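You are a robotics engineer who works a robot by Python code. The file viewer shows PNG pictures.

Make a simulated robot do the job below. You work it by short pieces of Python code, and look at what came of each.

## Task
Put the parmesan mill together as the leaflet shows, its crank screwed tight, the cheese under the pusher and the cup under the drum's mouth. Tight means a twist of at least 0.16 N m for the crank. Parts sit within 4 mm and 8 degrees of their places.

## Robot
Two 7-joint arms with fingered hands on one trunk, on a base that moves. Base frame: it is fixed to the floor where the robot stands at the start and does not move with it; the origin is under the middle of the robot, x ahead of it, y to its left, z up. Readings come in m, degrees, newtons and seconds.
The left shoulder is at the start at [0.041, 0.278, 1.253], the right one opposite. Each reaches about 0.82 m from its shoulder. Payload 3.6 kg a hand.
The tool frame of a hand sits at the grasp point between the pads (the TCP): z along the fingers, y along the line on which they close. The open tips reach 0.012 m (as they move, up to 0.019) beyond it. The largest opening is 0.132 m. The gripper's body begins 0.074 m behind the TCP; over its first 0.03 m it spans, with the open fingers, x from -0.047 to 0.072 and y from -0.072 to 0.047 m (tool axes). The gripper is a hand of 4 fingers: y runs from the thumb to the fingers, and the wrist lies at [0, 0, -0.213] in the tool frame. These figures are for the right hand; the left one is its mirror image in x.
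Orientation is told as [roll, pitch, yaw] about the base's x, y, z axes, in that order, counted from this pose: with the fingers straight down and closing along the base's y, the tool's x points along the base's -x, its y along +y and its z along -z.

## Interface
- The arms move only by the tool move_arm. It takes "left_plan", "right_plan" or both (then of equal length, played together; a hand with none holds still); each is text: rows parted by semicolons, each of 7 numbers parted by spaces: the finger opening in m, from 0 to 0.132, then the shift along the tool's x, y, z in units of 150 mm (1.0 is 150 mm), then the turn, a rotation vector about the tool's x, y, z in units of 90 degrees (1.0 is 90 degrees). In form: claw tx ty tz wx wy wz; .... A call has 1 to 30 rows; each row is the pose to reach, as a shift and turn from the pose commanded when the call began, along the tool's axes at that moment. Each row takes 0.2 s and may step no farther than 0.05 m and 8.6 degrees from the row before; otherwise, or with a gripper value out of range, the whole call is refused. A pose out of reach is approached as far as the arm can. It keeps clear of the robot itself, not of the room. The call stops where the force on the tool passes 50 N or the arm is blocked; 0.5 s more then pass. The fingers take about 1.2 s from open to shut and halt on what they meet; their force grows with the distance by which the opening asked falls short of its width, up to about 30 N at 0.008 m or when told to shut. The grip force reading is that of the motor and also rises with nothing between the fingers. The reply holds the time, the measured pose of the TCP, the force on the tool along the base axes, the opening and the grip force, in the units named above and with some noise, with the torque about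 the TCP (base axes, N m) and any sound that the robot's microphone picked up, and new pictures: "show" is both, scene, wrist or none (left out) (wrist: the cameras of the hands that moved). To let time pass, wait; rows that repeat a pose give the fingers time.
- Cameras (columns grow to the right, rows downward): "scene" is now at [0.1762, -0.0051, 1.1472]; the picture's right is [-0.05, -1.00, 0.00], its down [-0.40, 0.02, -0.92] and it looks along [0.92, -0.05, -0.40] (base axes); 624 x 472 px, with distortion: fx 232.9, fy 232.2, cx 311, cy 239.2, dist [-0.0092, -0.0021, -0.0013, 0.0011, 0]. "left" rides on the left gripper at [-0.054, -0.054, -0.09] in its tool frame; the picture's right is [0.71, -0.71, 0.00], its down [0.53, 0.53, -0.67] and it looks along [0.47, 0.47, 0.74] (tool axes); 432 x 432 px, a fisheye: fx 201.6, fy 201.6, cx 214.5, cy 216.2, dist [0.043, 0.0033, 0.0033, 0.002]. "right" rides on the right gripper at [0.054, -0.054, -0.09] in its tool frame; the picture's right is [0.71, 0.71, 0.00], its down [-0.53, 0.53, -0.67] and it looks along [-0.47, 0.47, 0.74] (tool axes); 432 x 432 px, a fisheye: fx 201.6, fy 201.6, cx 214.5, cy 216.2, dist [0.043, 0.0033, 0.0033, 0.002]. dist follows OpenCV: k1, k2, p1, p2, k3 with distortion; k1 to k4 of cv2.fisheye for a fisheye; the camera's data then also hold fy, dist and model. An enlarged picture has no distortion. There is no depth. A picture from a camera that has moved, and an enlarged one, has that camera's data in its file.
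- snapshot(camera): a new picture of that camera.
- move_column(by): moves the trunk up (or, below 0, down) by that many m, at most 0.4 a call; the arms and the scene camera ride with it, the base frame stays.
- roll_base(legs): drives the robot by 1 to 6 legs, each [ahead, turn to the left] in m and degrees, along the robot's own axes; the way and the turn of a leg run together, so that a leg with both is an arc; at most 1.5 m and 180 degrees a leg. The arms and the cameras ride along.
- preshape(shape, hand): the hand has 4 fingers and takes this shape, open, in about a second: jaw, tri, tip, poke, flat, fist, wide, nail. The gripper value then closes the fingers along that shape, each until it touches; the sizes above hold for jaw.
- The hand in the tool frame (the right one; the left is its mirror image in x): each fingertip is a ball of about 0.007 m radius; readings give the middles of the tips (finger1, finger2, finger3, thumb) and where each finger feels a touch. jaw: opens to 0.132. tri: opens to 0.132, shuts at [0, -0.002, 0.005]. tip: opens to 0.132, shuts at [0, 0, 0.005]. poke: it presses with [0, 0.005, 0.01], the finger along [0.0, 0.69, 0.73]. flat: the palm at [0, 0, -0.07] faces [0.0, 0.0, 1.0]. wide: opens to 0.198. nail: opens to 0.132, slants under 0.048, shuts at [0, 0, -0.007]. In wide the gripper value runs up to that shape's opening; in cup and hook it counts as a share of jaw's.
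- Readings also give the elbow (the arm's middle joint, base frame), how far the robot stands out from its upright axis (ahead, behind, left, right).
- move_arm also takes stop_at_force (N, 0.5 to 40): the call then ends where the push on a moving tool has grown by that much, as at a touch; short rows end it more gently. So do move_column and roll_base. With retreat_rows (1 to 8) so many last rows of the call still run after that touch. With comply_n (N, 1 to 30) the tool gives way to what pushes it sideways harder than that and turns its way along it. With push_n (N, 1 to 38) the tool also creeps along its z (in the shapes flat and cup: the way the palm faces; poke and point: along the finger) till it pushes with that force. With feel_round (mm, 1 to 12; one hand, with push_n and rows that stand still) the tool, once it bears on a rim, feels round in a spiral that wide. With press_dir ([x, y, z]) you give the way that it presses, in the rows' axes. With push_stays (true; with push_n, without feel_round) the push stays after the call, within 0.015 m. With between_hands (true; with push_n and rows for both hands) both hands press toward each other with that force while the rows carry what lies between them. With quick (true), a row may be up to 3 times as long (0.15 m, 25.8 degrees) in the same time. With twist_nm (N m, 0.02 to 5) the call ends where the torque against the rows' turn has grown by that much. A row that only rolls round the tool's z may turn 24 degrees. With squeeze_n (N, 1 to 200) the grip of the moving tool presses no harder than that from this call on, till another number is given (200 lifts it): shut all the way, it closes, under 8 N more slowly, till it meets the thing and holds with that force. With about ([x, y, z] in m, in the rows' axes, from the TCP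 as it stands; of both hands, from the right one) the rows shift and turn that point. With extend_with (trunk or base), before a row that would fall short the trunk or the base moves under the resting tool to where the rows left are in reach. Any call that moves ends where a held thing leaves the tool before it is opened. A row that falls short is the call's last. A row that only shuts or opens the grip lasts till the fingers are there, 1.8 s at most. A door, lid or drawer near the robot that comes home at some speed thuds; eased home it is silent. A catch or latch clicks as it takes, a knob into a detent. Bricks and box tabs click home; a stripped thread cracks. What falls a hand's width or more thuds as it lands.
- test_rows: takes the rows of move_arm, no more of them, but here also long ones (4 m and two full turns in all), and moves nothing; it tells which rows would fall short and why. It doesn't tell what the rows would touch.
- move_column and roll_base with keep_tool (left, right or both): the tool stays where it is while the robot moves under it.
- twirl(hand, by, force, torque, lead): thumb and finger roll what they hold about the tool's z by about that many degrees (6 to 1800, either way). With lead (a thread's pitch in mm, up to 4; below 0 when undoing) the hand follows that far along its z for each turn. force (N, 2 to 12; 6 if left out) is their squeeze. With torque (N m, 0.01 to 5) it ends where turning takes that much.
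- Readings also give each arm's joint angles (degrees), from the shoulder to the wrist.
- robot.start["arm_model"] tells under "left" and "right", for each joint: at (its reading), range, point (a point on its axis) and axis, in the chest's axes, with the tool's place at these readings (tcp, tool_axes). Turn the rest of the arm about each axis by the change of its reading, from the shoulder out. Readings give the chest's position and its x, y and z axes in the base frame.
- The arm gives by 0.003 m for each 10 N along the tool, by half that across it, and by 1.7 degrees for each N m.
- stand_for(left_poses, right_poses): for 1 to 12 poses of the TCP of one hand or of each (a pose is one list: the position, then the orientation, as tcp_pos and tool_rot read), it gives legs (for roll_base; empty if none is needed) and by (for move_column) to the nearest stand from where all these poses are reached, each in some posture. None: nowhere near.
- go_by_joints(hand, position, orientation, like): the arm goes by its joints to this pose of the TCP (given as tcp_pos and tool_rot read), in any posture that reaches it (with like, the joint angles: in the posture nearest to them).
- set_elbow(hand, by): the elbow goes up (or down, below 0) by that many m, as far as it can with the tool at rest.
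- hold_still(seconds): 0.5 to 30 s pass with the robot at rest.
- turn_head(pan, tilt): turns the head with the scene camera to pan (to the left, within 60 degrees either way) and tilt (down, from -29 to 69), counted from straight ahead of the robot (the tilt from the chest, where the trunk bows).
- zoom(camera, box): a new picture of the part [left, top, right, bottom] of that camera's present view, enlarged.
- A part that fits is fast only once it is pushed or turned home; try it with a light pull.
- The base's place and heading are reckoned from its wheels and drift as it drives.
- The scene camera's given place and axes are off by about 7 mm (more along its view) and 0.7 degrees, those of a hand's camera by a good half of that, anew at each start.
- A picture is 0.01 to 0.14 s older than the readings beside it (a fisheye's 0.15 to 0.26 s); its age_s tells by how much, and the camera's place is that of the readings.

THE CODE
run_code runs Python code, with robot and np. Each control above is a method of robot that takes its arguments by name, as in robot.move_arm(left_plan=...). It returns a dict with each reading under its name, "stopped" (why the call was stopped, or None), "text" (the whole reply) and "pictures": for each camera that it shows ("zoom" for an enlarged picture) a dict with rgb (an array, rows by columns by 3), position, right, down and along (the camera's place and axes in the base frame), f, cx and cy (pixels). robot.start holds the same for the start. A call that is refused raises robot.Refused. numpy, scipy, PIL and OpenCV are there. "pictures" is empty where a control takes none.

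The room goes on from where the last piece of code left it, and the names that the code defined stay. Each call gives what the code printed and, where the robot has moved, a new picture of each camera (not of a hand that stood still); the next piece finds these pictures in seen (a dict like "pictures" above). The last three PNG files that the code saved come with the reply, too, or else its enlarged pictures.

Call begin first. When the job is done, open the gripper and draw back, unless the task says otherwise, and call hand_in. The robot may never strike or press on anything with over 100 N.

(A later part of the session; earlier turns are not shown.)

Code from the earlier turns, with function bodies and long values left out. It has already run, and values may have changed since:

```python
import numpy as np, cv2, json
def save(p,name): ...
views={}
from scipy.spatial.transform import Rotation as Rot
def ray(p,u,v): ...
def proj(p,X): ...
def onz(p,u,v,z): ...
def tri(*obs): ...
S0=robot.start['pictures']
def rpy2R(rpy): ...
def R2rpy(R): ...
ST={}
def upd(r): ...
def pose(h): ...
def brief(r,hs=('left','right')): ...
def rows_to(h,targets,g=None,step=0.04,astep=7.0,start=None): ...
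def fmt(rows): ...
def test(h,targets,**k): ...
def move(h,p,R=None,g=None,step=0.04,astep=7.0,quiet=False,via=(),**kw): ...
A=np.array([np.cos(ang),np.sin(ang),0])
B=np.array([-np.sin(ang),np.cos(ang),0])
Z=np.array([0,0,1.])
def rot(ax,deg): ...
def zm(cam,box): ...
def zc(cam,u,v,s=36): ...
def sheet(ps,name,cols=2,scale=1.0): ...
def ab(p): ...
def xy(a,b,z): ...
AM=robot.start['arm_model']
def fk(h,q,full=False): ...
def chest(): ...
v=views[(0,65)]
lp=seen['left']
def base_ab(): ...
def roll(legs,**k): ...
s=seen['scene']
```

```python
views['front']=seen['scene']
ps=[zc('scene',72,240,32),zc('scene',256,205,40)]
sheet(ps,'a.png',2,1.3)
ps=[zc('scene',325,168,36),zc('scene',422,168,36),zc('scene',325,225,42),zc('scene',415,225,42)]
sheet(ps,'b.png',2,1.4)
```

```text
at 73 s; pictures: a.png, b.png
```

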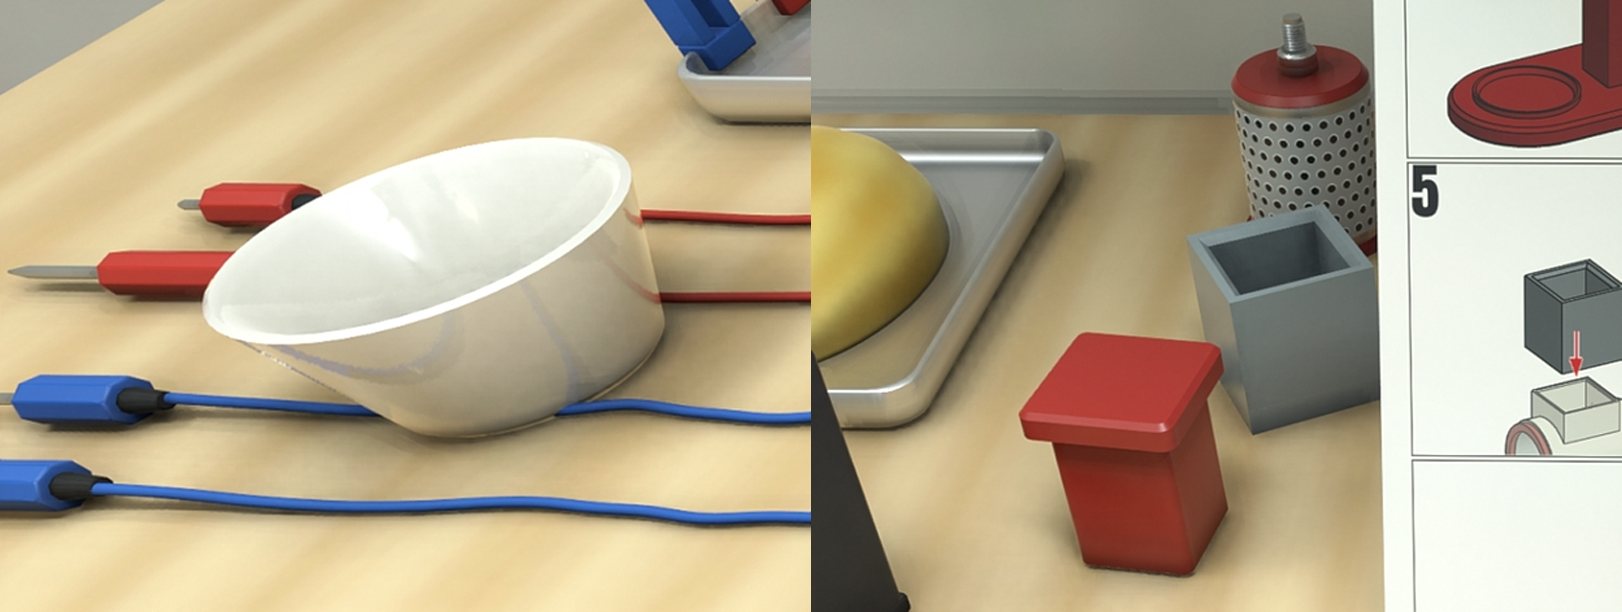

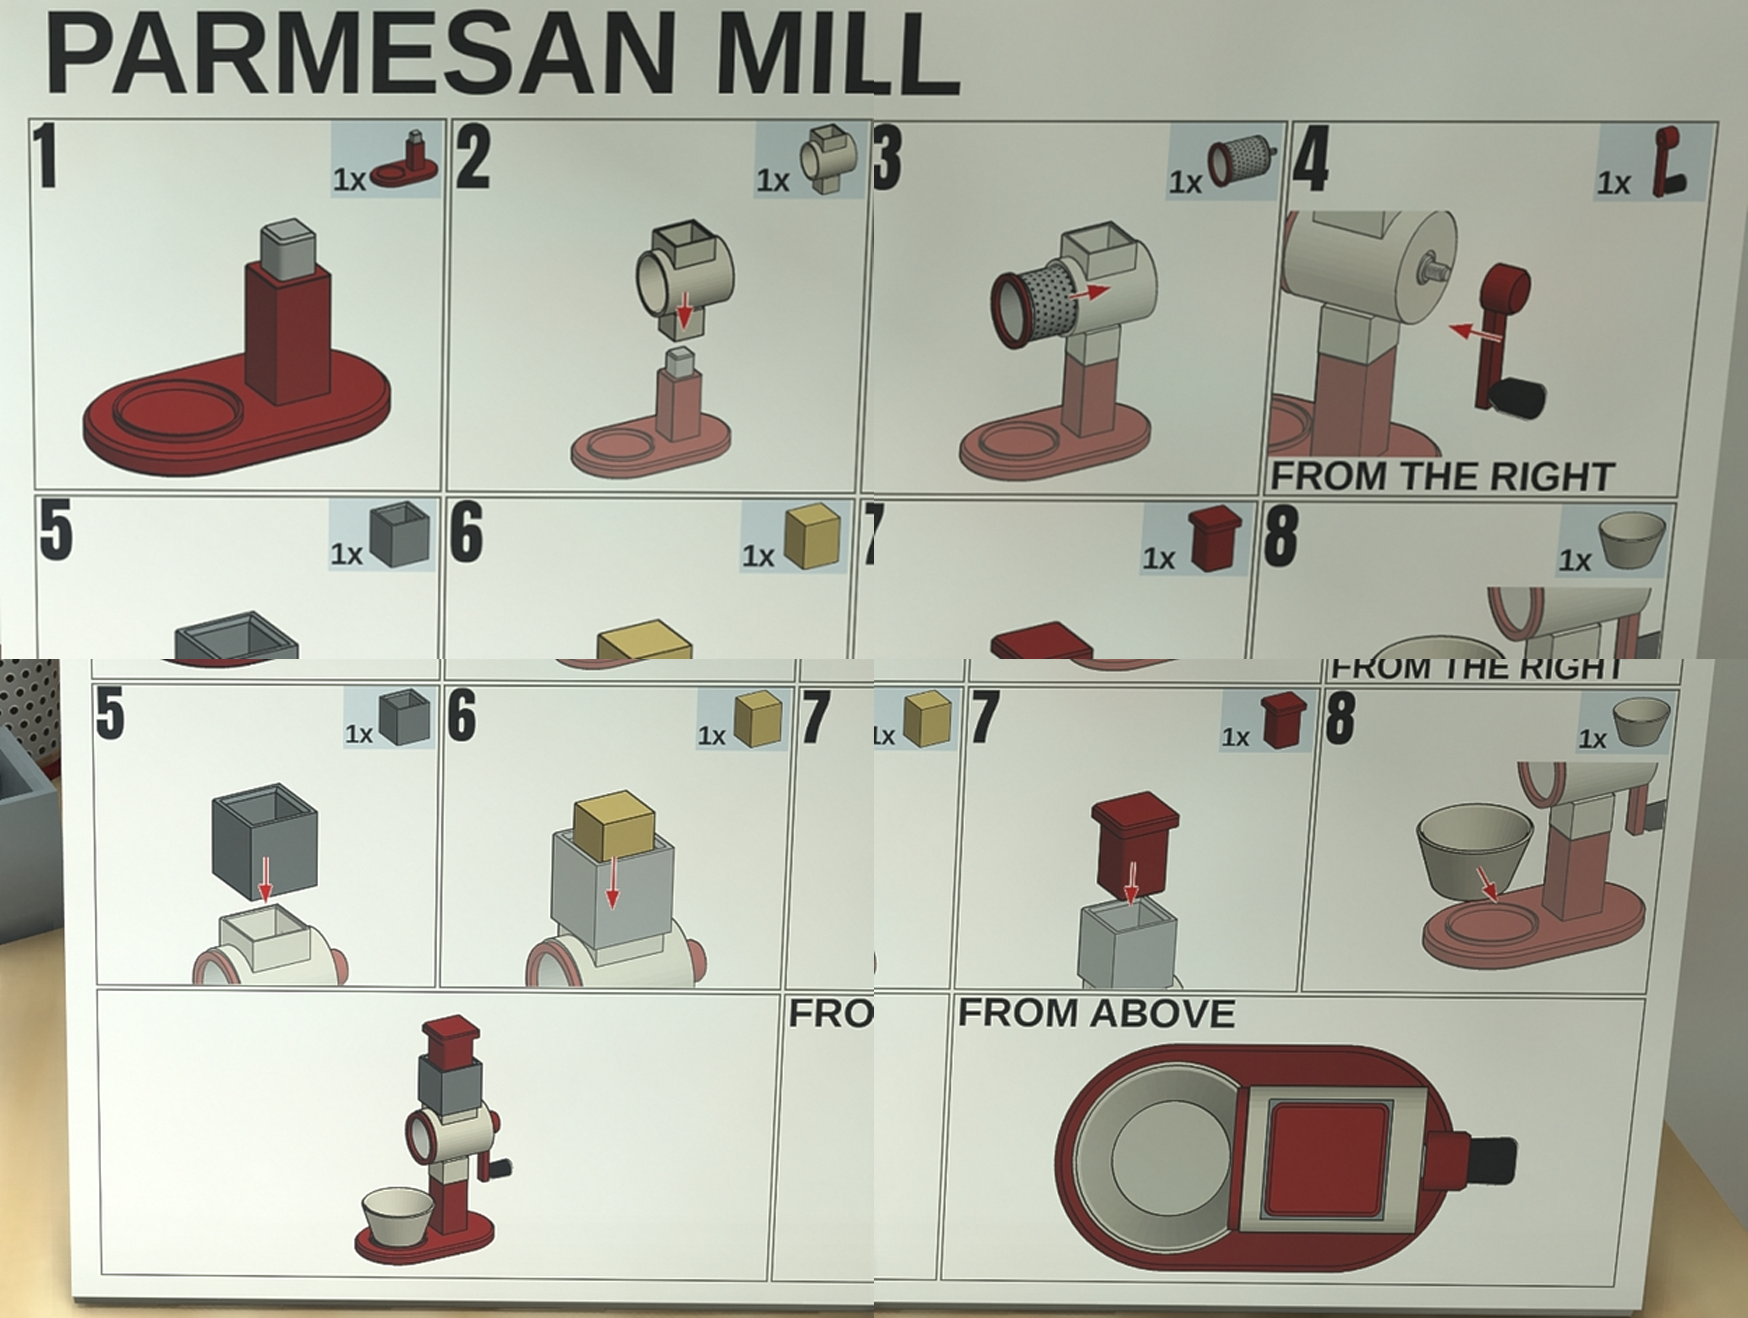

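```python
from scipy.optimize import least_squares
MAB=np.array([A,B,Z])   # base -> table coords
def cam_tool(h):
    s=-1 if h=='left' else 1
    pos=np.array([s*0.054,-0.054,-0.09])
    p=S0[h]; p0=np.array(robot.start[h+'_tcp_pos']); R=rpy2R(robot.start[h+'_tool_rot'])
    Rc=R.T@np.array([p['right'],p['down'],p['along']]).T
    return pos,Rc
def seg_pts(p,q,n): return [p+(q-p)*t for t in np.linspace(0,1,n)]
def body_spheres(h,pts,p,R,w=0.132):
    # all in base frame: list of (name, centre, radius)
    S=[('shoulder',pts[1],0.075)]
    S+=[('upper',x,0.06) for x in seg_pts(pts[1],pts[3],5)[1:]]
    S+=[('elbow',pts[3],0.07)]
    S+=[('fore',x,0.055) for x in seg_pts(pts[3],pts[5],6)[1:]]
    S+=[('wrist',p+R@[0,0,z],r_) for z,r_ in((-0.213,0.055),(-0.17,0.045),(-0.13,0.042),(-0.095,0.05))]
    s=-1 if h=='left' else 1
    S+=[('cam',p+R@[s*0.062,-0.062,-0.103],0.025)]
    t=w/2+0.007
    for d in ([1,0],[0,1],[-1,0],[0,-1]):
        S+=[('finger',p+R@[d[0]*t,d[1]*t,0.005],0.009),('knuckle',p+R@[d[0]*(0.027+0.4*t),d[1]*(0.027+0.4*t),-0.03],0.012)]
    return S
LF=dict(a0=0.452,a1=0.897,b0=-0.06,z0=0.835,b1=-0.21,z1=1.105)
def d_leaf(x):
    a,b,z=x; u=np.array([LF['b1']-LF['b0'],LF['z1']-LF['z0']]); L=np.linalg.norm(u); u=u/L
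    t=np.clip((b-LF['b0'])*u[0]+(z-LF['z0'])*u[1],0,L)
    return np.linalg.norm([a-np.clip(a,LF['a0'],LF['a1']),b-LF['b0']-t*u[0],z-LF['z0']-t*u[1]])
def d_box(x,lo,hi): return np.linalg.norm(np.maximum(0,np.maximum(np.array(lo)-x,x-np.array(hi))))
OBS={'table':([0.39,-0.55,0.72],[1.66,0.0,0.833]),'box':([1.04,-0.2,0.83],[1.24,-0.04,0.96]),'fruit':([1.05,-0.52,0.83],[1.5,-0.26,0.92]),
     'gus':([0.5,-0.2,0.83],[0.85,-0.12,0.93]),'gus2':([0.5,-0.25,0.83],[0.85,-0.12,0.87]),'island':([1.11,0.75,0],[2.2,2.5,1.0])}
def clear(S,skip=()):
    out={}
    for n,c,r_ in S:
        x=MAB@c
        ds={'wall':x[1]+0.545,'leaf':d_leaf(x),'back':x[0]+0.46}
        for k,(lo,hi) in OBS.items(): ds[k]=d_box(x,lo,hi)
        for k,d in ds.items():
            if (k,n) in skip: continue
            if k not in out or d-r_<out[k][0]: out[k]=(round(float(d-r_),3),n)
    return out
def worst(cl,n=3): return sorted([(v[0],k,v[1]) for k,v in cl.items()])[:n]
def cur_clear(h):
    c,C=chest(); p,R,pts,_=fk(h,ST[h+'_joint angles'],True)
    return worst(clear(body_spheres(h,pts@C.T+c,c+C@p,C@R,ST[h+'_gripper_width'])))
def ik(h,p,R,q0,cC=None,iters=60):
    c,C=cC if cC is not None else chest()
    pt=C.T@(np.asarray(p)-c); Rt=C.T@R; q=np.array(q0,float); rg=np.array(AM[h]['range'])
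    for _ in range(iters):
        pp,RR,pts,ax=fk(h,q,True)
        e=np.r_[pt-pp,0.3*Rot.from_matrix(Rt@RR.T).as_rotvec()]
        if np.linalg.norm(e)<2e-4: break
        J=np.vstack([np.cross(ax,pp-pts).T,0.3*ax.T])
        dq=J.T@np.linalg.solve(J@J.T+1e-4*np.eye(6),e)
        m=np.abs(dq).max()
        if m>0.3: dq*=0.3/m
        q=np.clip(q+np.degrees(dq),rg[:,0],rg[:,1])
    return q,np.linalg.norm(e)
def predict(h,targets,q0=None,cC=None,w=None,skip=(),start=None,verbose=True):
    q=np.array(ST[h+'_joint angles'] if q0 is None else q0,float); c,C=cC if cC is not None else chest()
    w=ST[h+'_gripper_width'] if w is None else w
    pp,Rp=fk(h,q); pp=c+C@pp; Rp=C@Rp; best={}; emax=0
    for p,R in targets:
        if R is None: R=Rp
        rv=Rot.from_matrix(Rp.T@R).as_rotvec(); n=max(1,int(np.ceil(max(np.linalg.norm(p-pp)/0.03,np.degrees(np.linalg.norm(rv))/8))))
        for i in range(1,n+1):
            pi=pp+(p-pp)*i/n; Ri=Rp@Rot.from_rotvec(rv*i/n).as_matrix()
            q,e=ik(h,pi,Ri,q,(c,C)); emax=max(emax,e)
            _,_,pts,_=fk(h,q,True)
            for k,v in clear(body_spheres(h,pts@C.T+c,pi,Ri,w),skip).items():
                if k not in best or v[0]<best[k][0]: best[k]=v
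        pp,Rp=p,R
    if verbose: print(h,'pred err %.4f'%emax,'q',np.round(q),'elbow',ab(C@pts[3]+c).round(3),worst(best))
    return q,emax,worst(best)
Lc=xy(0.675,-0.135,0.97)
def view_pose(h,R,target,dist,dirv=(216,120)):
    pos,Rc=cam_tool(h)
    th=np.array([(dirv[0]-214.5),(dirv[1]-216.2)])/201.6; t=np.linalg.norm(th)
    d=R@Rc@np.r_[np.sin(t)*th/t,np.cos(t)]
    return target-d*dist-R@pos
cal={'left':[],'right':[]}
for h,yaws in (('left',(-20,-60,-110,-150,-110,-20)),('right',(-60,-100,-60,-10,30,-10))):
    q=None
    for k,yw in enumerate(yaws):
        tilt={'left':(60,45,35,25,25,70),'right':(20,35,35,45,60,65)}[h][k]
        R=rot(A,-tilt)@rpy2R([0,0,yw]); p=view_pose(h,R,Lc,(0.33,0.3,0.34,0.3,0.36,0.28)[k],(216,100))
        print(h,k,ab(p).round(3),end=' '); q,e,wc=predict(h,[(p,R)],q0=q)
        cal[h].append((p,R))
```

```text
left 0 [0.679 0.082 1.066] left pred err 0.0002 q [  76.   -4.  -97.   91. -164.  101.   68.] elbow [0.939 0.182 1.267] [(0.202, 'table', 'finger'), (0.216, 'leaf', 'finger'), (0.223, 'box', 'finger')]
left 1 [0.697 0.025 1.102] left pred err 0.0000 q [  90.    6.  -93.   90. -138.   84.   23.] elbow [0.967 0.151 1.353] [(0.17, 'leaf', 'finger'), (0.203, 'table', 'finger'), (0.211, 'gus', 'finger')]
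left 2 [0.699 0.003 1.174] left pred err 0.0000 q [ 103.   12.  -92.   85. -113.   74.  -38.] elbow [0.973 0.153 1.437] [(0.171, 'leaf', 'finger'), (0.217, 'gus', 'finger'), (0.228, 'table', 'finger')]
left 3 [ 0.695 -0.068  1.166] left pred err 0.0000 q [ 101.    5.  -91.   56.  -97.   69. -105.] elbow [0.945 0.158 1.414] [(0.106, 'leaf', 'finger'), (0.223, 'gus', 'finger'), (0.277, 'gus2', 'finger')]
left 4 [ 0.695 -0.026  1.212] left pred err 0.0000 q [106.  11. -88.  70. -97.  74. -57.] elbow [0.966 0.157 1.451] [(0.119, 'leaf', 'finger'), (0.235, 'gus', 'finger'), (0.289, 'gus2', 'finger')]
left 5 [0.679 0.052 1.003] left pred err 0.0002 q [  77.  -14. -116.   72. -164.   92.   83.] elbow [0.899 0.206 1.258] [(0.125, 'table', 'finger'), (0.157, 'leaf', 'finger'), (0.171, 'gus', 'finger')]
right 0 [ 0.691 -0.073  1.198] right pred err 0.0000 q [ 119.   30. -122.   83.  -68.   48.  155.] elbow [0.5   0.171 1.534] [(0.123, 'leaf', 'finger'), (0.256, 'gus', 'finger'), (0.311, 'gus2', 'finger')]
right 1 [ 0.675 -0.041  1.156] right pred err 0.1431 q [ 143.   -0. -147.  106.   11.   -5.  150.] elbow [0.671 0.262 1.576] [(0.123, 'leaf', 'finger'), (0.217, 'gus', 'finger'), (0.269, 'gus2', 'finger')]
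right 2 [ 0.689 -0.009  1.182] right pred err 0.1058 q [ 150.   -1. -147.  111.   23.   -4.  101.] elbow [0.679 0.29  1.595] [(0.17, 'leaf', 'finger'), (0.244, 'gus', 'finger'), (0.282, 'table', 'finger')]
right 3 [0.705 0.011 1.116] right pred err 0.0253 q [ 136.   -2. -147.  113.   41.  -35.   33.] elbow [0.671 0.237 1.544] [(0.169, 'leaf', 'finger'), (0.21, 'gus', 'finger'), (0.235, 'table', 'finger')]
right 4 [0.692 0.101 1.092] right pred err 0.0002 q [ 139.  -23. -141.  126.   45.  -64.   18.] elbow [0.753 0.29  1.482] [(0.182, 'leaf', 'finger'), (0.217, 'gus', 'finger'), (0.223, 'table', 'finger')]
right 5 [0.708 0.034 1.048] right pred err 0.0002 q [ 116.  -14. -147.  109.   40.  -73.   41.] elbow [0.696 0.21  1.427] [(0.161, 'table', 'finger'), (0.168, 'leaf', 'finger'), (0.176, 'gus', 'finger')]
at 73 s; pictures: none, as the robot has not moved
```

```python
def go(h,p,R=None,g=None,minclear=0.02,skip=(),via=(),**kw):
    q,e,wc=predict(h,list(via)+[(np.asarray(p,float),R)],skip=skip,verbose=False,w=max(g or 0,ST[h+'_gripper_width']))
    assert wc[0][0]>=minclear,('predicted clearance',wc)
    kw.setdefault('quiet',True)
    r=move(h,p,R,g=g,via=via,**kw)
    pp,RR=pose(h)
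    extra={k:v for k,v in r.items() if k not in robot.start and 'allow a turn' not in k and k!='stops so far'}
    print(h,'at',ab(pp),'err %.4f'%np.linalg.norm(pp-p), 'rot err %.1f'%(np.degrees(Rot.from_matrix(RR.T@R).magnitude()) if R is not None else 0),'F',r[h+'_contact_force'],'w',r[h+'_gripper_width'],'q',np.round(r[h+'_joint angles']),cur_clear(h)[:2],r['stopped'] or '',extra or '')
    return r
def look(cam,X,s=40,tag=None):
    sn=robot.snapshot(camera=cam)['pictures'][cam]
    u,v=proj(sn,X); W,H=(624,472) if cam=='scene' else (432,432)
    su=s*1.322 if cam=='scene' else s
    u=np.clip(u,su,W-su); v=np.clip(v,s,H-s)
    z=zc(cam,u,v,s); z['cam']=cam; z['tcp']={h:pose(h) for h in('left','right')}; z['tips']={h:np.array(ST[h+'_fingertips']) for h in('left','right')}
    if tag: views[tag]=z
    return z
def hold(t=0.5): return upd(robot.hold_still(seconds=t))
go('right',xy(0.32,0.14,1.25),rpy2R([0,0,-61]))
calims=[]
for k in (1,2,3,4):
    p,R=cal['left'][k]; p=p+A*0.05
    go('left',p,R); hold(0.5)
    calims.append(look('left',Lc,85))
R=rot(B,30)@rot(A,-40)@rpy2R([0,0,-30]); p=view_pose('left',R,Lc,0.3,(216,100))
go('left',p,R); hold(); calims.append(look('left',Lc,85))
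sheet(calims,'a.png',3)
```

```text
right at [0.318  0.1395 1.2496] err 0.0021 rot err 0.2 F [0.0, 0.0, 0.6] w 0.1321 q [ 124.  104. -122.  116.  -73.   82.  118.] [(0.329, 'leaf', 'finger'), (0.4, 'gus', 'finger')]  
left at [0.7489 0.0228 1.1007] err 0.0032 rot err 0.4 F [-1.1, 0.0, -0.4] w 0.1303 q [  77.   15.  -84.  100. -149.   92.   14.] [(0.17, 'leaf', 'finger'), (0.211, 'gus', 'finger')]  
left at [0.7472 0.0048 1.1742] err 0.0024 rot err 0.4 F [-0.1, 0.3, 0.1] w 0.1303 q [  94.   20.  -84.   96. -122.   83.  -40.] [(0.185, 'leaf', 'finger'), (0.258, 'gus', 'finger')]  
left at [ 0.7461 -0.0662  1.1679] err 0.0024 rot err 0.4 F [0.5, 0.1, 0.0] w 0.1303 q [  96.   16.  -85.   70. -105.   73. -102.] [(0.108, 'leaf', 'finger'), (0.226, 'gus', 'finger')]  
left at [ 0.7436 -0.0271  1.2118] err 0.0022 rot err 0.4 F [1.4, 0.5, -0.1] w 0.1303 q [  98.   20.  -80.   81. -105.   81.  -56.] [(0.174, 'leaf', 'finger'), (0.282, 'gus', 'finger')]  
left at [0.7539 0.0196 1.0876] err 0.0017 rot err 0.4 F [0.5, -1.1, 0.0] w 0.1303 q [  55.   26.  -70.  109. -162.   69.   46.] [(0.144, 'leaf', 'finger'), (0.183, 'gus', 'finger')]
at 90 s; pictures: scene, right, left, a.png
```

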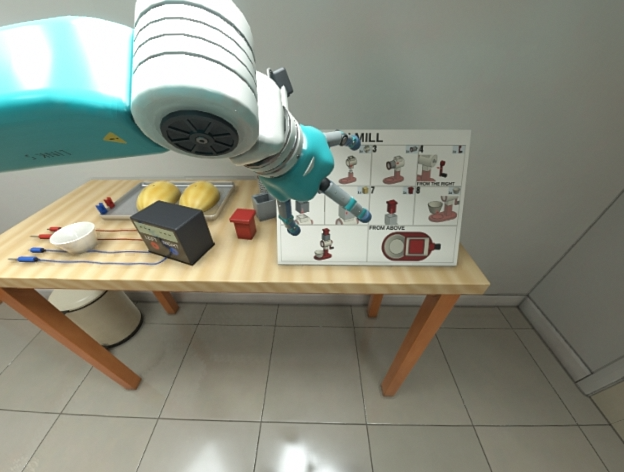

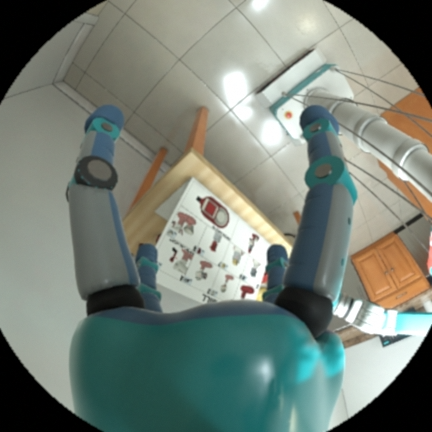

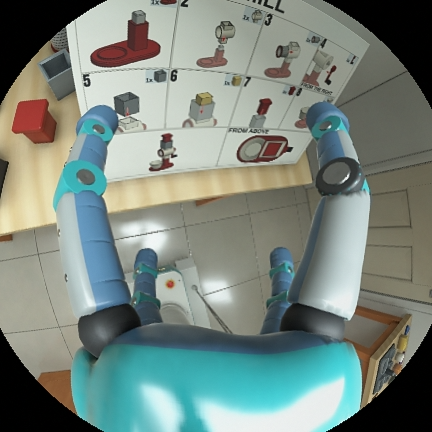

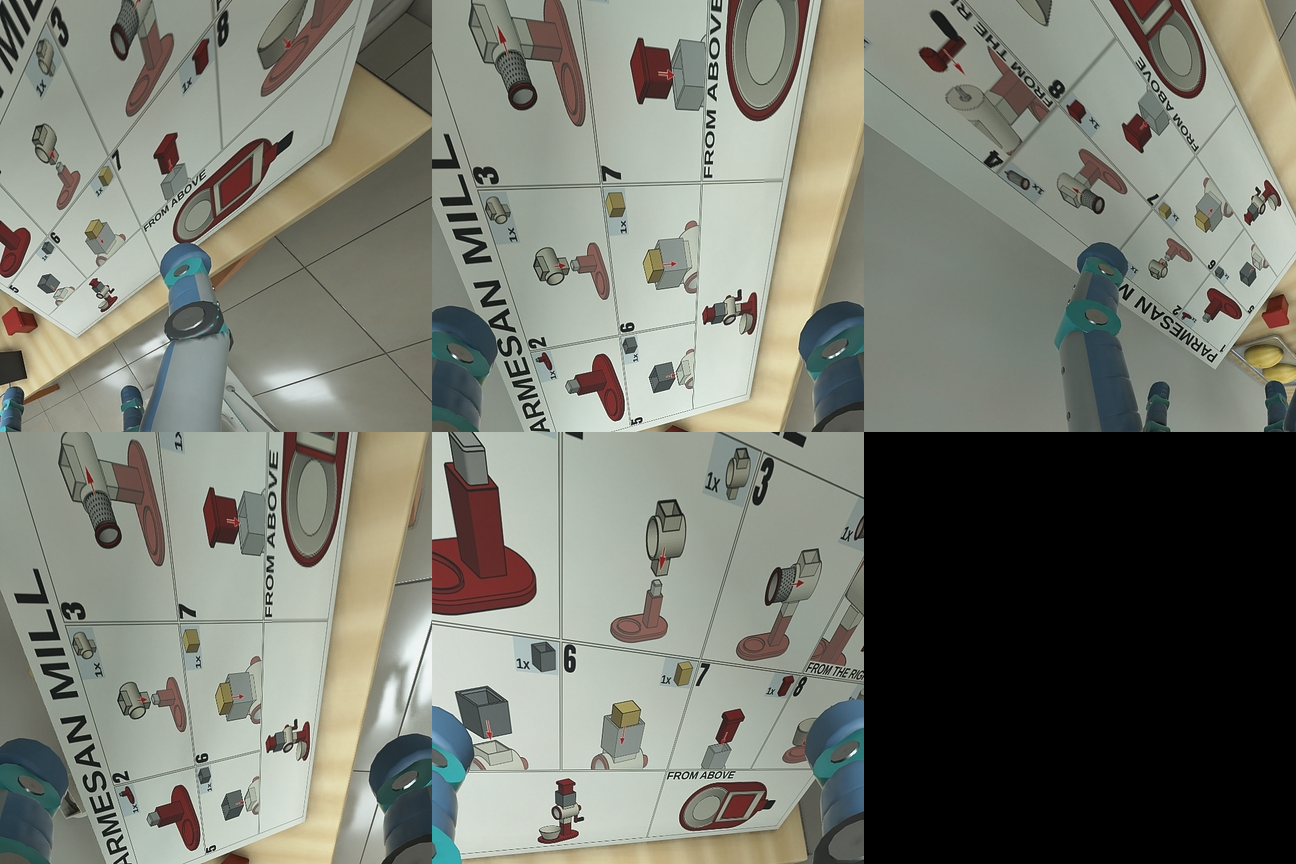

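```python
for R,dv,ds in [(rot(B,20)@rot(A,-5)@rpy2R([0,0,-165]),(216,215),0.36),(rot(B,35)@rot(A,-20)@rpy2R([0,0,-110]),(216,110),0.33)]:
    p=view_pose('left',R,Lc+0.05*A,ds,dv)
    go('left',p,R); hold(); calims.append(look('left',Lc,75))
go('left',xy(1.05,0.12,1.25),rpy2R([0,0,-61]))
for R,dv,ds in [(rot(B,-10)@rot(A,-5)@rpy2R([0,0,-20]),(216,215),0.36),
                (rot(B,-20)@rot(A,-25)@rpy2R([0,0,-20]),(216,130),0.33),
                (rot(B,-30)@rot(A,-30)@rpy2R([0,0,-60]),(216,110),0.30),
                (rot(B,-10)@rot(A,-40)@rpy2R([0,0,30]),(216,110),0.33),
                (rot(B,-20)@rot(A,-35)@rpy2R([0,0,90]),(216,90),0.33),
                (rot(B,-5)@rot(A,-55)@rpy2R([0,0,130]),(216,100),0.33)]:
    p=view_pose('right',R,Lc-0.05*A,ds,dv)
    go('right',p,R); hold(); calims.append(look('right',Lc,75))
sheet(calims[5:],'a.png',3)
```

```text
left at [0.6985 0.0177 1.1572] err 0.0027 rot err 0.3 F [0.0, -0.1, -0.6] w 0.1303 q [  97.   21.  -90.   79.  -78.   55. -119.] [(0.16, 'leaf', 'finger'), (0.226, 'gus', 'finger')]  
left at [ 0.8591 -0.0563  1.1425] err 0.0030 rot err 0.2 F [-1.0, -0.6, -0.1] w 0.1303 q [ 88.  50. -97.  95. -88.  28. -69.] [(0.092, 'leaf', 'finger'), (0.193, 'gus', 'finger')]  
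left at [1.0503 0.1223 1.2496] err 0.0024 rot err 0.4 F [-0.5, -0.6, -0.1] w 0.1303 q [ 113.   78. -104.  123.  -68.   75.  -31.] [(0.292, 'box', 'finger'), (0.325, 'leaf', 'finger')]  
right at [ 0.4352 -0.1099  1.1134] err 0.0037 rot err 0.2 F [-0.3, 0.0, 0.1] w 0.1321 q [  89.   53. -108.   59.  -55.   61.   63.] [(0.041, 'leaf', 'finger'), (0.187, 'gus', 'finger')]  
right at [ 0.5348 -0.0414  1.1552] err 0.0018 rot err 0.3 F [-0.6, -0.2, 0.2] w 0.1321 q [ 107.   65. -123.  107.  -88.   24.  115.] [(0.122, 'leaf', 'finger'), (0.216, 'gus', 'finger')]  
right at [ 0.5411 -0.0458  1.1351] err 0.0033 rot err 0.3 F [-0.3, -1.0, 0.1] w 0.1321 q [  90.   70. -109.  108. -108.   19.  169.] [(0.109, 'leaf', 'finger'), (0.175, 'gus', 'finger')]  
right at [0.6022 0.0175 1.1442] err 0.0007 rot err 0.4 F [0.3, -0.1, 0.1] w 0.1321 q [ 102.   55. -116.  129. -144.   56.  123.] [(0.181, 'leaf', 'finger'), (0.233, 'gus', 'finger')]  
right at [0.558  0.0344 1.1293] err 0.0008 rot err 0.4 F [0.4, 0.3, -0.1] w 0.1321 q [  96.   70. -117.  130. -149.   39.   60.] [(0.179, 'leaf', 'finger'), (0.23, 'gus', 'finger')]  
right at [0.5827 0.055  1.1034] err 0.0228 rot err 19.1 F [0.7, 0.2, -0.8] w 0.1321 q [  78.   58. -102.  137. -163.   75.   34.] [(0.202, 'leaf', 'finger'), (0.228, 'gus', 'finger')]  {'right hand out of reach, approached as far as the arm can': 'row 6 (row 6: joint 5 at its end (1 is at the shoulder); short by 0.007 m and 6.0 degrees)'}
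at 117 s; pictures: scene, right, left, a.png
```

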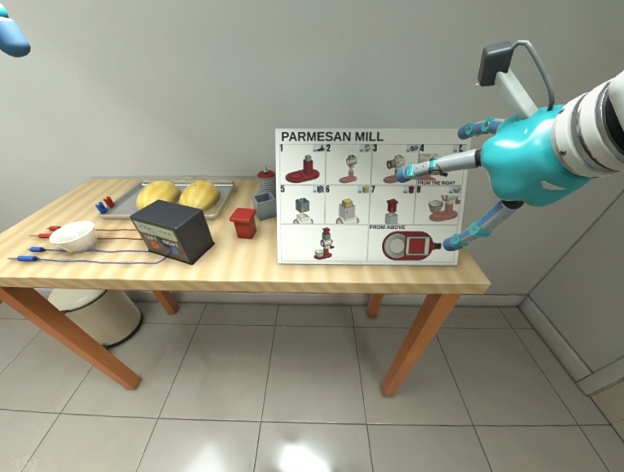

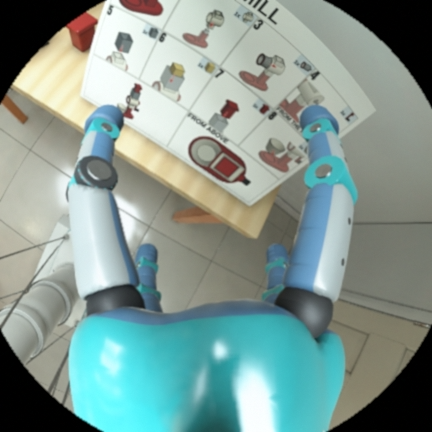

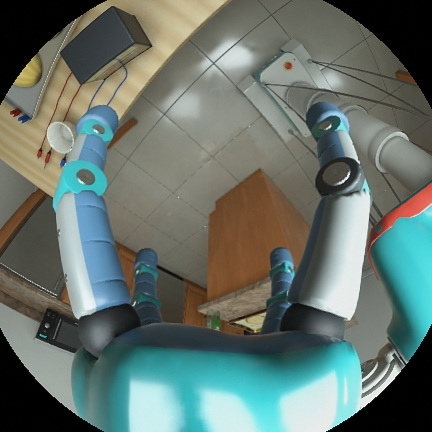

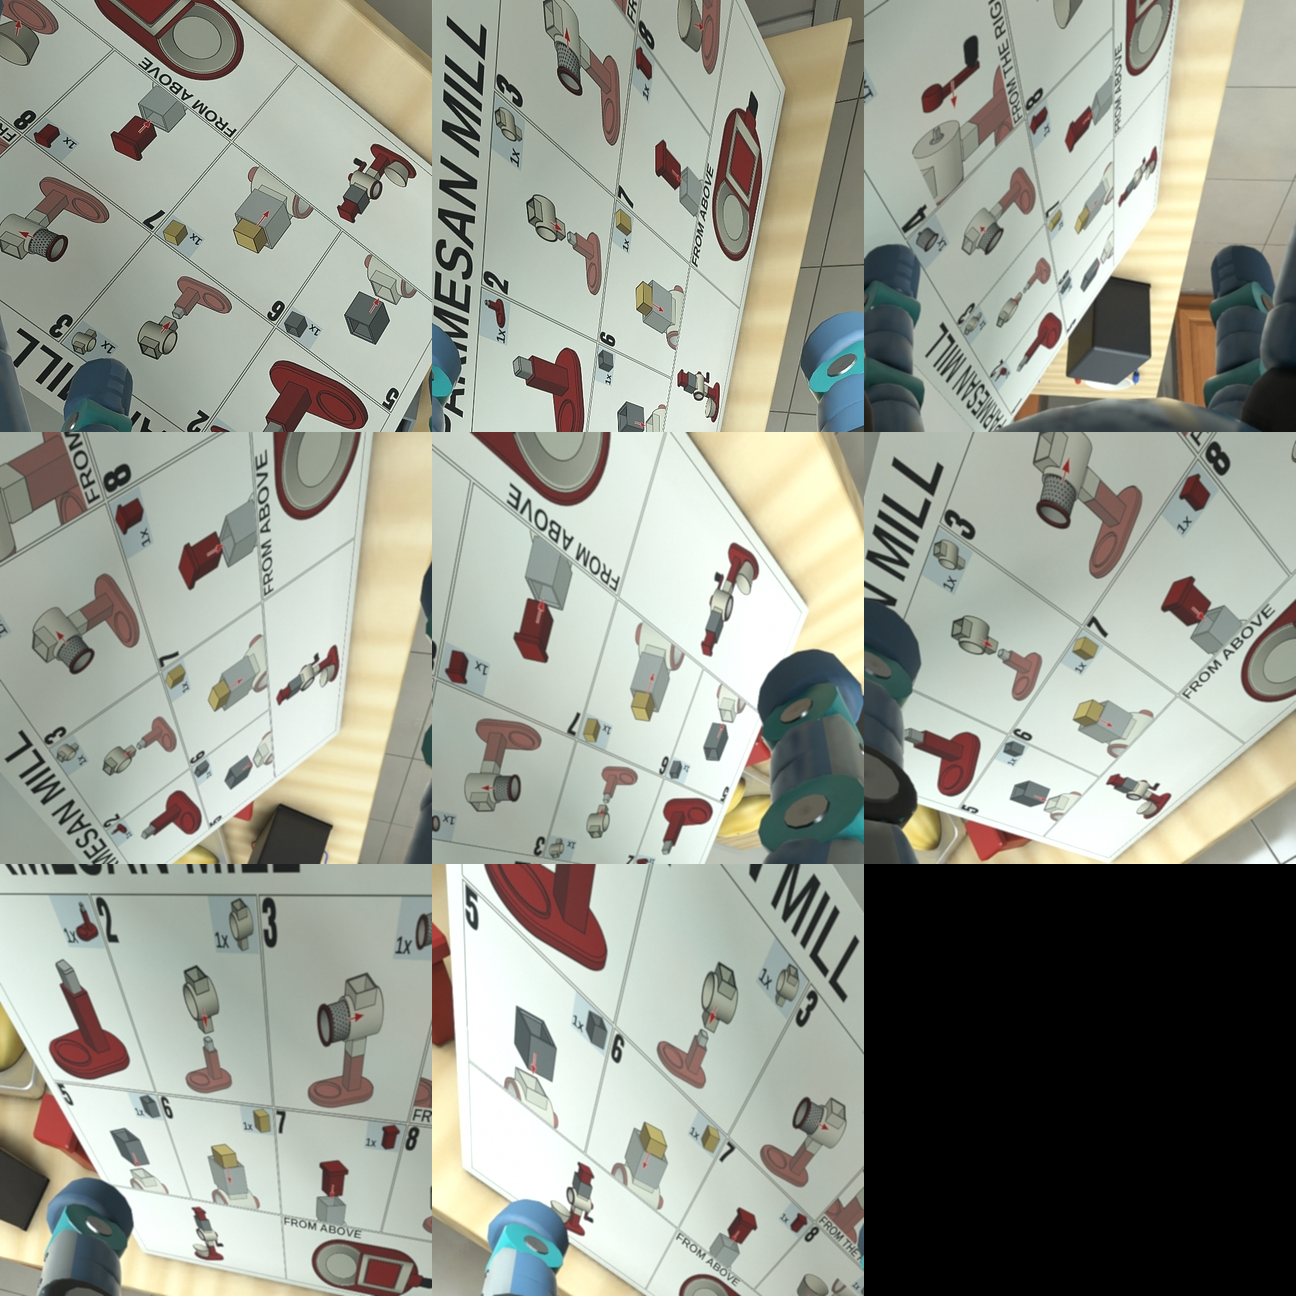

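```python
go('right',xy(0.38,0.14,1.2),rpy2R([0,0,-10]))
for pan,tilt in [(-10,40),(20,25),(-40,30),(10,60),(-35,60),(-10,10)]:
    upd(robot.turn_head(pan=pan,tilt=tilt)); hold()
    calims.append(look('scene',Lc,95))
ref=calims[13]
# leaflet plane from its corners
f_=views['front']
U=-A; V=-(LF['b1']-LF['b0'])*B-(LF['z1']-LF['z0'])*Z; V=V/np.linalg.norm(V); N=np.cross(U,V)
O=xy(0.91,-0.215,1.115)
def warp_plane(p,O,U,V,res=0.0006,W=800,H=560):
    gu,gv=np.meshgrid(np.arange(W),np.arange(H))
    X=O+res*(gu.reshape(-1,1)*U+gv.reshape(-1,1)*V)
    uv=proj(p,X).astype(np.float32); front=((X-p['position'])@p['along']>0.02)
    uv[~front]=-100
    return cv2.remap(np.asarray(p['rgb']).astype(np.uint8),uv[:,0].reshape(H,W),uv[:,1].reshape(H,W),cv2.INTER_LINEAR)
ws=[warp_plane(p,O,U,V) for p in calims]
sheet([ws[i] for i in (13,14,0,1,8,11)],'a.png',3,0.7)
```

```text
right at [0.378  0.1387 1.1997] err 0.0024 rot err 0.1 F [-0.5, 0.4, -0.6] w 0.1321 q [ 76.  97. -75. 125. -79.  80.  83.] [(0.303, 'leaf', 'finger'), (0.34, 'gus', 'finger')]
at 133 s; pictures: scene, right, a.png
```

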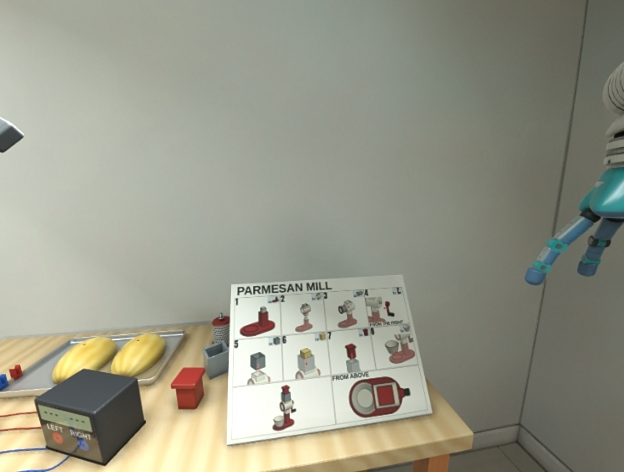

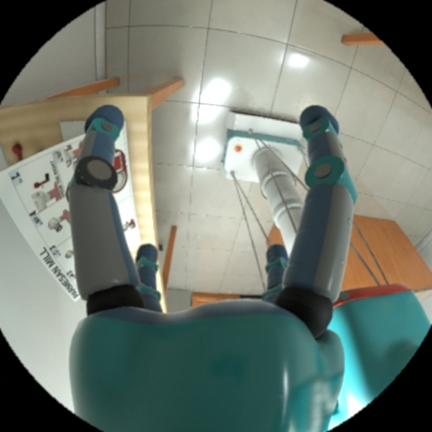

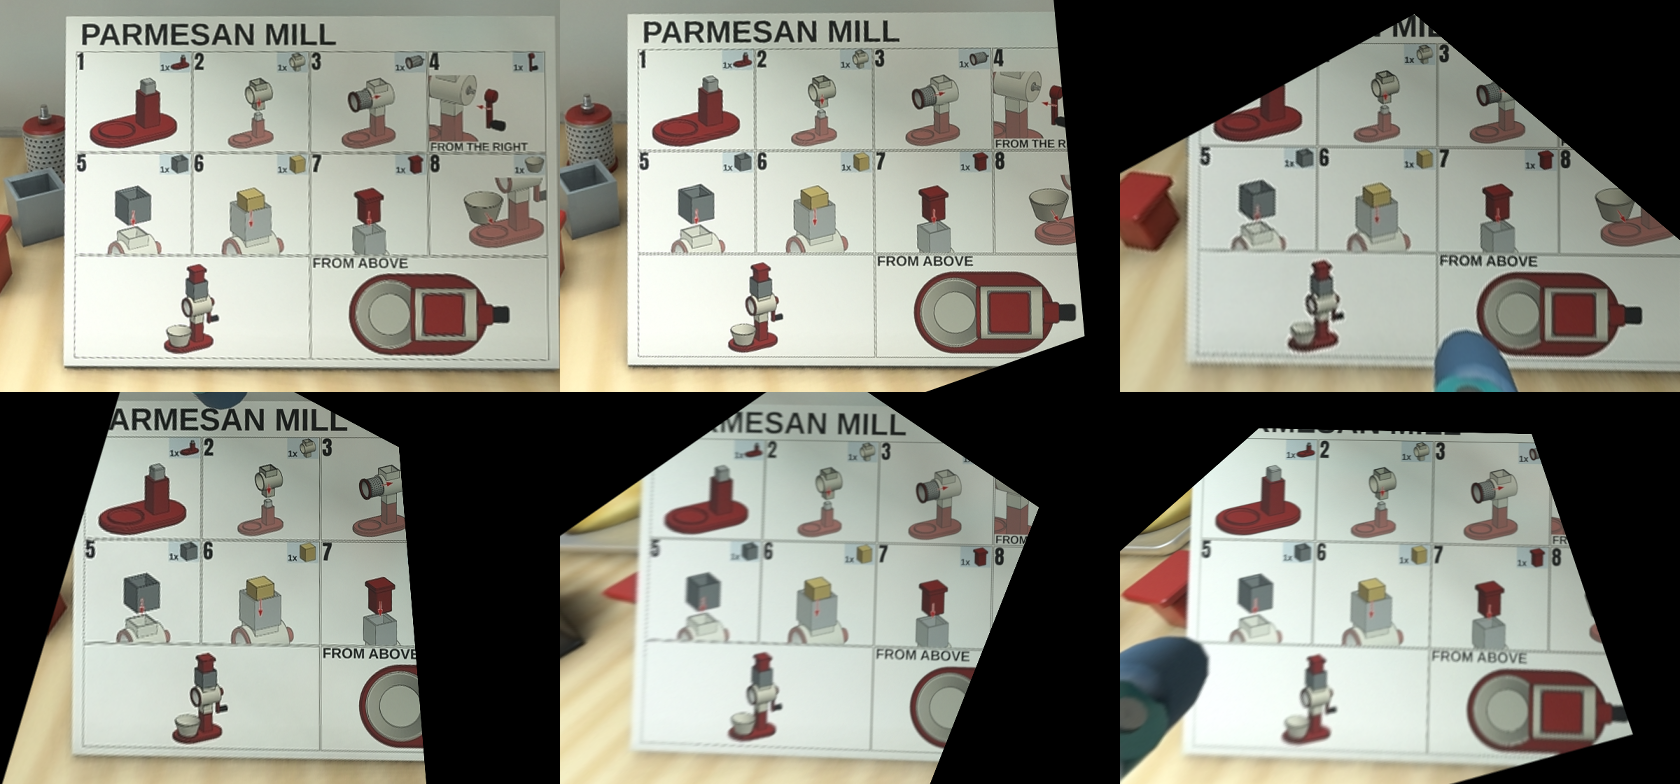

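```python
def gray(i): return cv2.GaussianBlur(cv2.cvtColor(i,cv2.COLOR_RGB2GRAY).astype(np.float32),(0,0),1.2)
gref=gray(ws[13])
mask=np.zeros(gref.shape,np.uint8); mask[45:500,125:765]=255
feat=cv2.goodFeaturesToTrack(gref,90,0.03,28,mask=mask,blockSize=9).reshape(-1,2).astype(int)
obs=[]; hs=22; sr=35
for k,w in enumerate(ws):
    g=gray(w); valid=(w.sum(2)>0); n=0
    gp=cv2.copyMakeBorder(g,80,80,80,80,cv2.BORDER_CONSTANT,value=0); vp=np.pad(valid,80)
    for j,(u,v) in enumerate(feat):
        t=gref[v-hs:v+hs+1,u-hs:u+hs+1]
        reg=gp[v+80-hs-sr:v+80+hs+sr+1,u+80-hs-sr:u+80+hs+sr+1]
        m=cv2.matchTemplate(reg,t,cv2.TM_CCOEFF_NORMED); _,mx,_,(x,y)=cv2.minMaxLoc(m)
        if mx<0.88 or not(0<x<2*sr and 0<y<2*sr): continue
        uu,vv=u+x-sr,v+y-sr
        if not vp[vv+80-hs-3:vv+80+hs+4,uu+80-hs-3:uu+80+hs+4].all(): continue
        dx=0.5*(m[y,x-1]-m[y,x+1])/(m[y,x-1]-2*m[y,x]+m[y,x+1]); dy=0.5*(m[y-1,x]-m[y+1,x])/(m[y-1,x]-2*m[y,x]+m[y+1,x])
        X=O+0.0006*((uu+dx)*U+(vv+dy)*V); d=X-calims[k]['position']; d/=np.linalg.norm(d)
        Rc=np.array([calims[k]['right'],calims[k]['down'],calims[k]['along']]).T
        obs.append((k,j,Rc.T@d)); n+=1
    print(k,calims[k]['cam'],n,end=' | ')
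ok=np.array([o[0] for o in obs]); oj=np.array([o[1] for o in obs]); od=np.array([o[2] for o in obs])
cams=['left','right','scene']; ci=np.array([cams.index(p['cam']) for p in calims])
Pn=np.array([p['position'] for p in calims]); Rn=np.array([np.array([p['right'],p['down'],p['along']]).T for p in calims])
nv=len(calims); nf=len(feat)
def unpack(x): return x[:18].reshape(3,6),x[18:21],x[21:21+2*nf].reshape(nf,2),x[21+2*nf:].reshape(nv,6)
def resid(x,parts=False):
    D,pl,uv,E=unpack(x)
    X=O+uv[:,:1]*U+uv[:,1:]*V+(pl[0]+pl[1]*uv[:,:1]+pl[2]*uv[:,1:])*N
    Dk=D[ci]+E
    P=Pn+np.einsum('kij,kj->ki',Rn,Dk[:,:3]); Rr=Rn@Rot.from_rotvec(Dk[:,3:]).as_matrix()
    dw=np.einsum('kij,kj->ki',Rr[ok],od); e=X[oj]-P[ok]; r=e-dw*(e*dw).sum(1,keepdims=True)
    if parts: return r
    return np.r_[r.ravel()/0.0003,(E[:,:3]/0.0004).ravel(),(E[:,3:]/0.001).ravel(),(D[:,:3]/0.007).ravel(),(D[:,3:]/0.012).ravel(),(uv-feat*0.0006).ravel()/0.1]
x0=np.r_[np.zeros(21),(feat*0.0006).ravel(),np.zeros(nv*6)]
sol=least_squares(resid,x0,loss='soft_l1',x_scale=1e-3,max_nfev=30)
D,pl_,uv,E=unpack(sol.x)
cov=np.linalg.inv(sol.jac.T@sol.jac); sd=np.sqrt(np.diag(cov))[:18].reshape(3,6)
print('\nD mm/deg',np.c_[D[:,:3]*1e3,np.degrees(D[:,3:])].round(2),'\nsd',np.c_[sd[:,:3]*1e3,np.degrees(sd[:,3:])].round(2))
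print('median res mm',np.median(np.linalg.norm(resid(sol.x,True),axis=1))*1e3)
print(np.c_[E[:,:3]*1e3,np.degrees(E[:,3:])].round(2))
```

```text
0 left 50 | 1 left 52 | 2 left 69 | 3 left 56 | 4 left 56 | 5 left 48 | 6 left 59 | 7 right 66 | 8 right 58 | 9 right 50 | 10 right 49 | 11 right 55 | 12 right 48 | 13 scene 90 | 14 scene 78 | 15 scene 88 | 16 scene 71 | 17 scene 77 | 18 scene 90 | 
D mm/deg [[ 1.87 -0.49  5.11 -0.23 -0.17  0.32]
 [ 1.2   2.78 -0.29  0.21  0.29 -0.18]
 [ 2.88  2.22  0.63  0.49  0.1   0.48]] 
sd [[0.33 0.36 0.45 0.04 0.04 0.05]
 [0.35 0.45 0.45 0.04 0.05 0.05]
 [0.38 0.42 0.52 0.05 0.04 0.05]]
median res mm 0.1043276836261153
[[-0.17 -1.63 -0.16  0.03  0.01 -0.03]
 [-0.14 -0.07 -0.54  0.02  0.02  0.02]
 [ 1.   -0.09  0.49 -0.04 -0.06  0.1 ]
 [-0.76  0.2   0.35 -0.01 -0.03 -0.06]
 [-0.05  0.6   0.14 -0.02  0.05 -0.02]
 [-0.01  0.03  0.14  0.02 -0.02  0.02]
 [ 0.18  0.03 -0.82 -0.01  0.02  0.01]
 [ 0.36 -0.35  1.81  0.03  0.05  0.01]
 [-0.25  0.59 -0.05 -0.03 -0.04 -0.  ]
 [-0.25 -0.32 -1.22  0.02 -0.01  0.01]
 [-0.98  0.32  0.04 -0.02 -0.01 -0.04]
 [ 0.22 -0.68  0.48 -0.    0.01 -0.01]
 [ 0.54  0.4  -0.47 -0.    0.01  0.03]
 [ 0.01  0.02 -0.03  0.   -0.   -0.  ]
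 [-0.    0.11  0.11  0.01 -0.01  0.01]
 [ 0.02  0.03 -0.13 -0.01 -0.    0.01]
 [ 0.04 -0.17  0.13 -0.    0.   -0.03]
 [ 0.04 -0.02  0.14  0.01  0.02 -0.01]
 [-0.1   0.04 -0.24 -0.   -0.    0.03]]
at 133 s; pictures: none, as the robot has not moved
```

```python
CAL={c:D[i].copy() for i,c in enumerate(cams)}
def fix(p,cam):
    if p.get('fixed'): return p
    p=dict(p); Rc=np.array([p['right'],p['down'],p['along']]).T; d=CAL[cam]
    p['position']=np.array(p['position'])+Rc@d[:3]; Rc=Rc@Rot.from_rotvec(d[3:]).as_matrix()
    p['right'],p['down'],p['along']=Rc.T; p['fixed']=True; p['cam']=cam
    return p
def snap(cam,tag=None):
    z=fix(robot.snapshot(camera=cam)['pictures'][cam],cam)
    z['tcp']={h:pose(h) for h in('left','right')}
    if tag: views[tag]=z
    return z
def look(cam,X,s=40,tag=None):
    sn=snap(cam)
    u,v=proj(sn,X); W,H=(624,472) if cam=='scene' else (432,432)
    su=s*1.322 if cam=='scene' else s
    u=np.clip(u,su,W-su); v=np.clip(v,s,H-s)
    z=fix(zc(cam,u,v,s),cam); z['tcp']={h:pose(h) for h in('left','right')}; z['tips']={h:np.array(ST[h+'_fingertips']) for h in('left','right')}
    if tag: views[tag]=z
    return z
# leaflet corners, refined
def lp_(u,v):
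    u*=0.0006;v*=0.0006; return O+u*U+v*V+(pl_[0]+pl_[1]*u+pl_[2]*v)*N
print([ab(lp_(u,v)).round(3) for u,v in [(94,23),(793,25),(91,522),(799,528)]])
go('right',xy(0.56,0.16,1.27),rpy2R([0,0,-50]))
upd(robot.turn_head(pan=30,tilt=45))
r=roll([[0.19,0],[0,-90.4]])
```

```text
[array([ 0.854, -0.211,  1.102]), array([ 0.434, -0.204,  1.104]), array([ 0.855, -0.061,  0.842]), array([ 0.431, -0.053,  0.843])]
right at [0.5612 0.1607 1.2705] err 0.0014 rot err 0.4 F [-0.1, 0.3, 0.3] w 0.1321 q [ 96.  71. -72. 129. -69.  88. 158.] [(0.332, 'leaf', 'finger'), (0.389, 'gus', 'finger')]  
t=142.4 stopped=None
  stops so far: 1
base (np.float64(0.774), np.float64(0.24), -180.2)
at 142 s; pictures: scene, right, left
```

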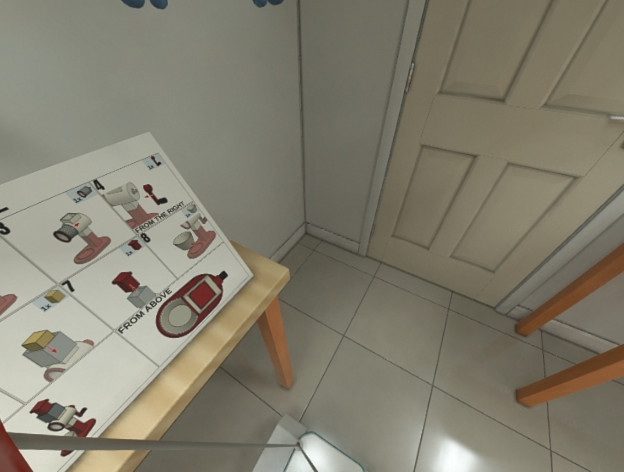

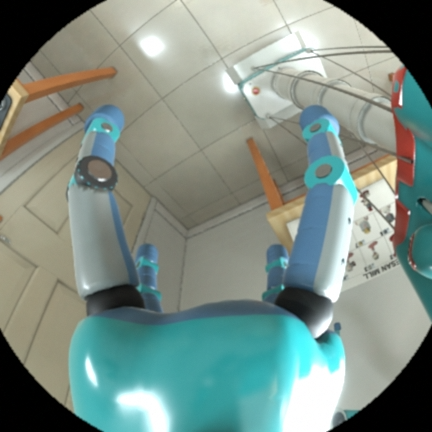

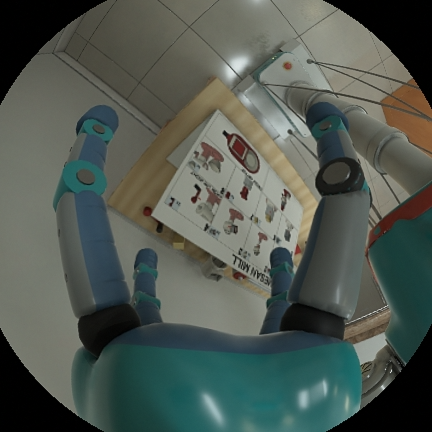

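```python
c1=lp_(91,522); c2=lp_(799,528); t1=lp_(94,23)
A_=(c1-c2)*[1,1,0]; A_/=np.linalg.norm(A_); B_=np.cross(Z,A_)
O0=(c2-0.455*A_+0.06*B_)*[1,1,0]; A,B=A_,B_; MAB=np.array([A,B,Z])
def ab(p): return MAB@(np.asarray(p,float)-O0)
def xy(a,b,z): return O0+a*A+b*B+z*Z
def dab(v): return MAB@np.asarray(v,float)
def yawA(): return np.degrees(np.arctan2(A[1],A[0]))
def Rd(yaw): return rpy2R([0,0,yaw+yawA()])   # tool down, yaw counted from the table's a axis
def base_ab():
    x,y,h=ST['robot x, y, heading']; p=ab([x,y,0]); return (round(float(p[0]),3),round(float(p[1]),3),round(float((h-yawA()+180)%360-180),1))
def clear(S,skip=()):
    out={}
    for n,c,r_ in S:
        x=ab(c)
        ds={'wall':x[1]+0.545,'leaf':d_leaf(x),'back':x[0]+0.46}
        for k,(lo,hi) in OBS.items(): ds[k]=d_box(x,lo,hi)
        for k,d in ds.items():
            if (k,n) in skip: continue
            if k not in out or d-r_<out[k][0]: out[k]=(round(float(d-r_),3),n)
    return out
LF.update(a0=0.452,a1=0.882,b1=-0.213)
featT=np.array([ab(O+u*U+v*V+(pl_[0]+pl_[1]*u+pl_[2]*v)*N) for u,v in uv])
# affine map from reference pixels to table coordinates
Maff=np.linalg.lstsq(np.c_[feat,np.ones(nf)],featT,rcond=None)[0]
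def localize(ps,sr=70,it=2):
    global A,B,O0,MAB
    for _ in range(it):
        Ow=xy(*Maff[2]); Uw=MAB.T@Maff[0]/0.0006; Vw=MAB.T@Maff[1]/0.0006
        L=[]
        for p in ps:
            w=warp_plane(p,Ow,Uw,Vw); g=gray(w); pad=sr+40; hs=26
            gp=cv2.copyMakeBorder(g,pad,pad,pad,pad,cv2.BORDER_CONSTANT,value=0)
            gr=cv2.GaussianBlur(gref,(0,0),p.get('blur',1.0))
            for j,(u,v) in enumerate(feat):
                t=gr[v-hs:v+hs+1,u-hs:u+hs+1]
                m=cv2.matchTemplate(gp[v+pad-hs-sr:v+pad+hs+sr+1,u+pad-hs-sr:u+pad+hs+sr+1],t,cv2.TM_CCOEFF_NORMED); _,mx,_,(x,y)=cv2.minMaxLoc(m)
                if mx<0.85: continue
                X=Ow+0.0006*((u+x-sr)*Uw+(v+y-sr)*Vw); d=X-p['position']; L.append((j,p['position'],d/np.linalg.norm(d)))
        if len(L)<8: print('localize: too few',len(L)); return
        j=np.array([l[0] for l in L]); P=np.array([l[1] for l in L]); dd=np.array([l[2] for l in L])
        def f(x):
            Rz=rot(Z,np.degrees(x[2])); cen=xy(0.67,-0.13,0)
            X=(O0+featT[j]@MAB-cen)@Rz.T+cen+[x[0],x[1],0]; e=X-P
            return (e-dd*(e*dd).sum(1,keepdims=True)).ravel()/0.001
        s=least_squares(f,np.zeros(3),loss='cauchy',x_scale=1e-3); x=s.x
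        Rz=rot(Z,np.degrees(x[2])); cen=xy(0.67,-0.13,0)
        O0=Rz@(O0-cen)+cen+[x[0],x[1],0]; A=Rz@A; B=Rz@B; MAB=np.array([A,B,Z])
        print('localize n',len(L),'shift mm',(x[:2]*1e3).round(1),'deg %.2f'%np.degrees(x[2]),'res %.2f'%np.median(np.abs(s.fun)))
        sr=15
    print('base',base_ab())
print(base_ab())
r=roll([[-0.22,0]])
upd(robot.turn_head(pan=50,tilt=45)); hold()
localize([look('scene',xy(0.67,-0.13,0.97),110)])
```

```text
(0.793, 0.24, -179.1)
t=144.7 stopped=None
  stops so far: 1
base (1.02, 0.241, -179.4)
localize n 88 shift mm [-7.6 -0.3] deg -1.08 res 0.11
localize n 89 shift mm [ 0. -0.] deg 0.00 res 0.11
base (1.019, 0.245, -178.3)
at 146 s; pictures: scene, right, left, 195_zoom.png
```

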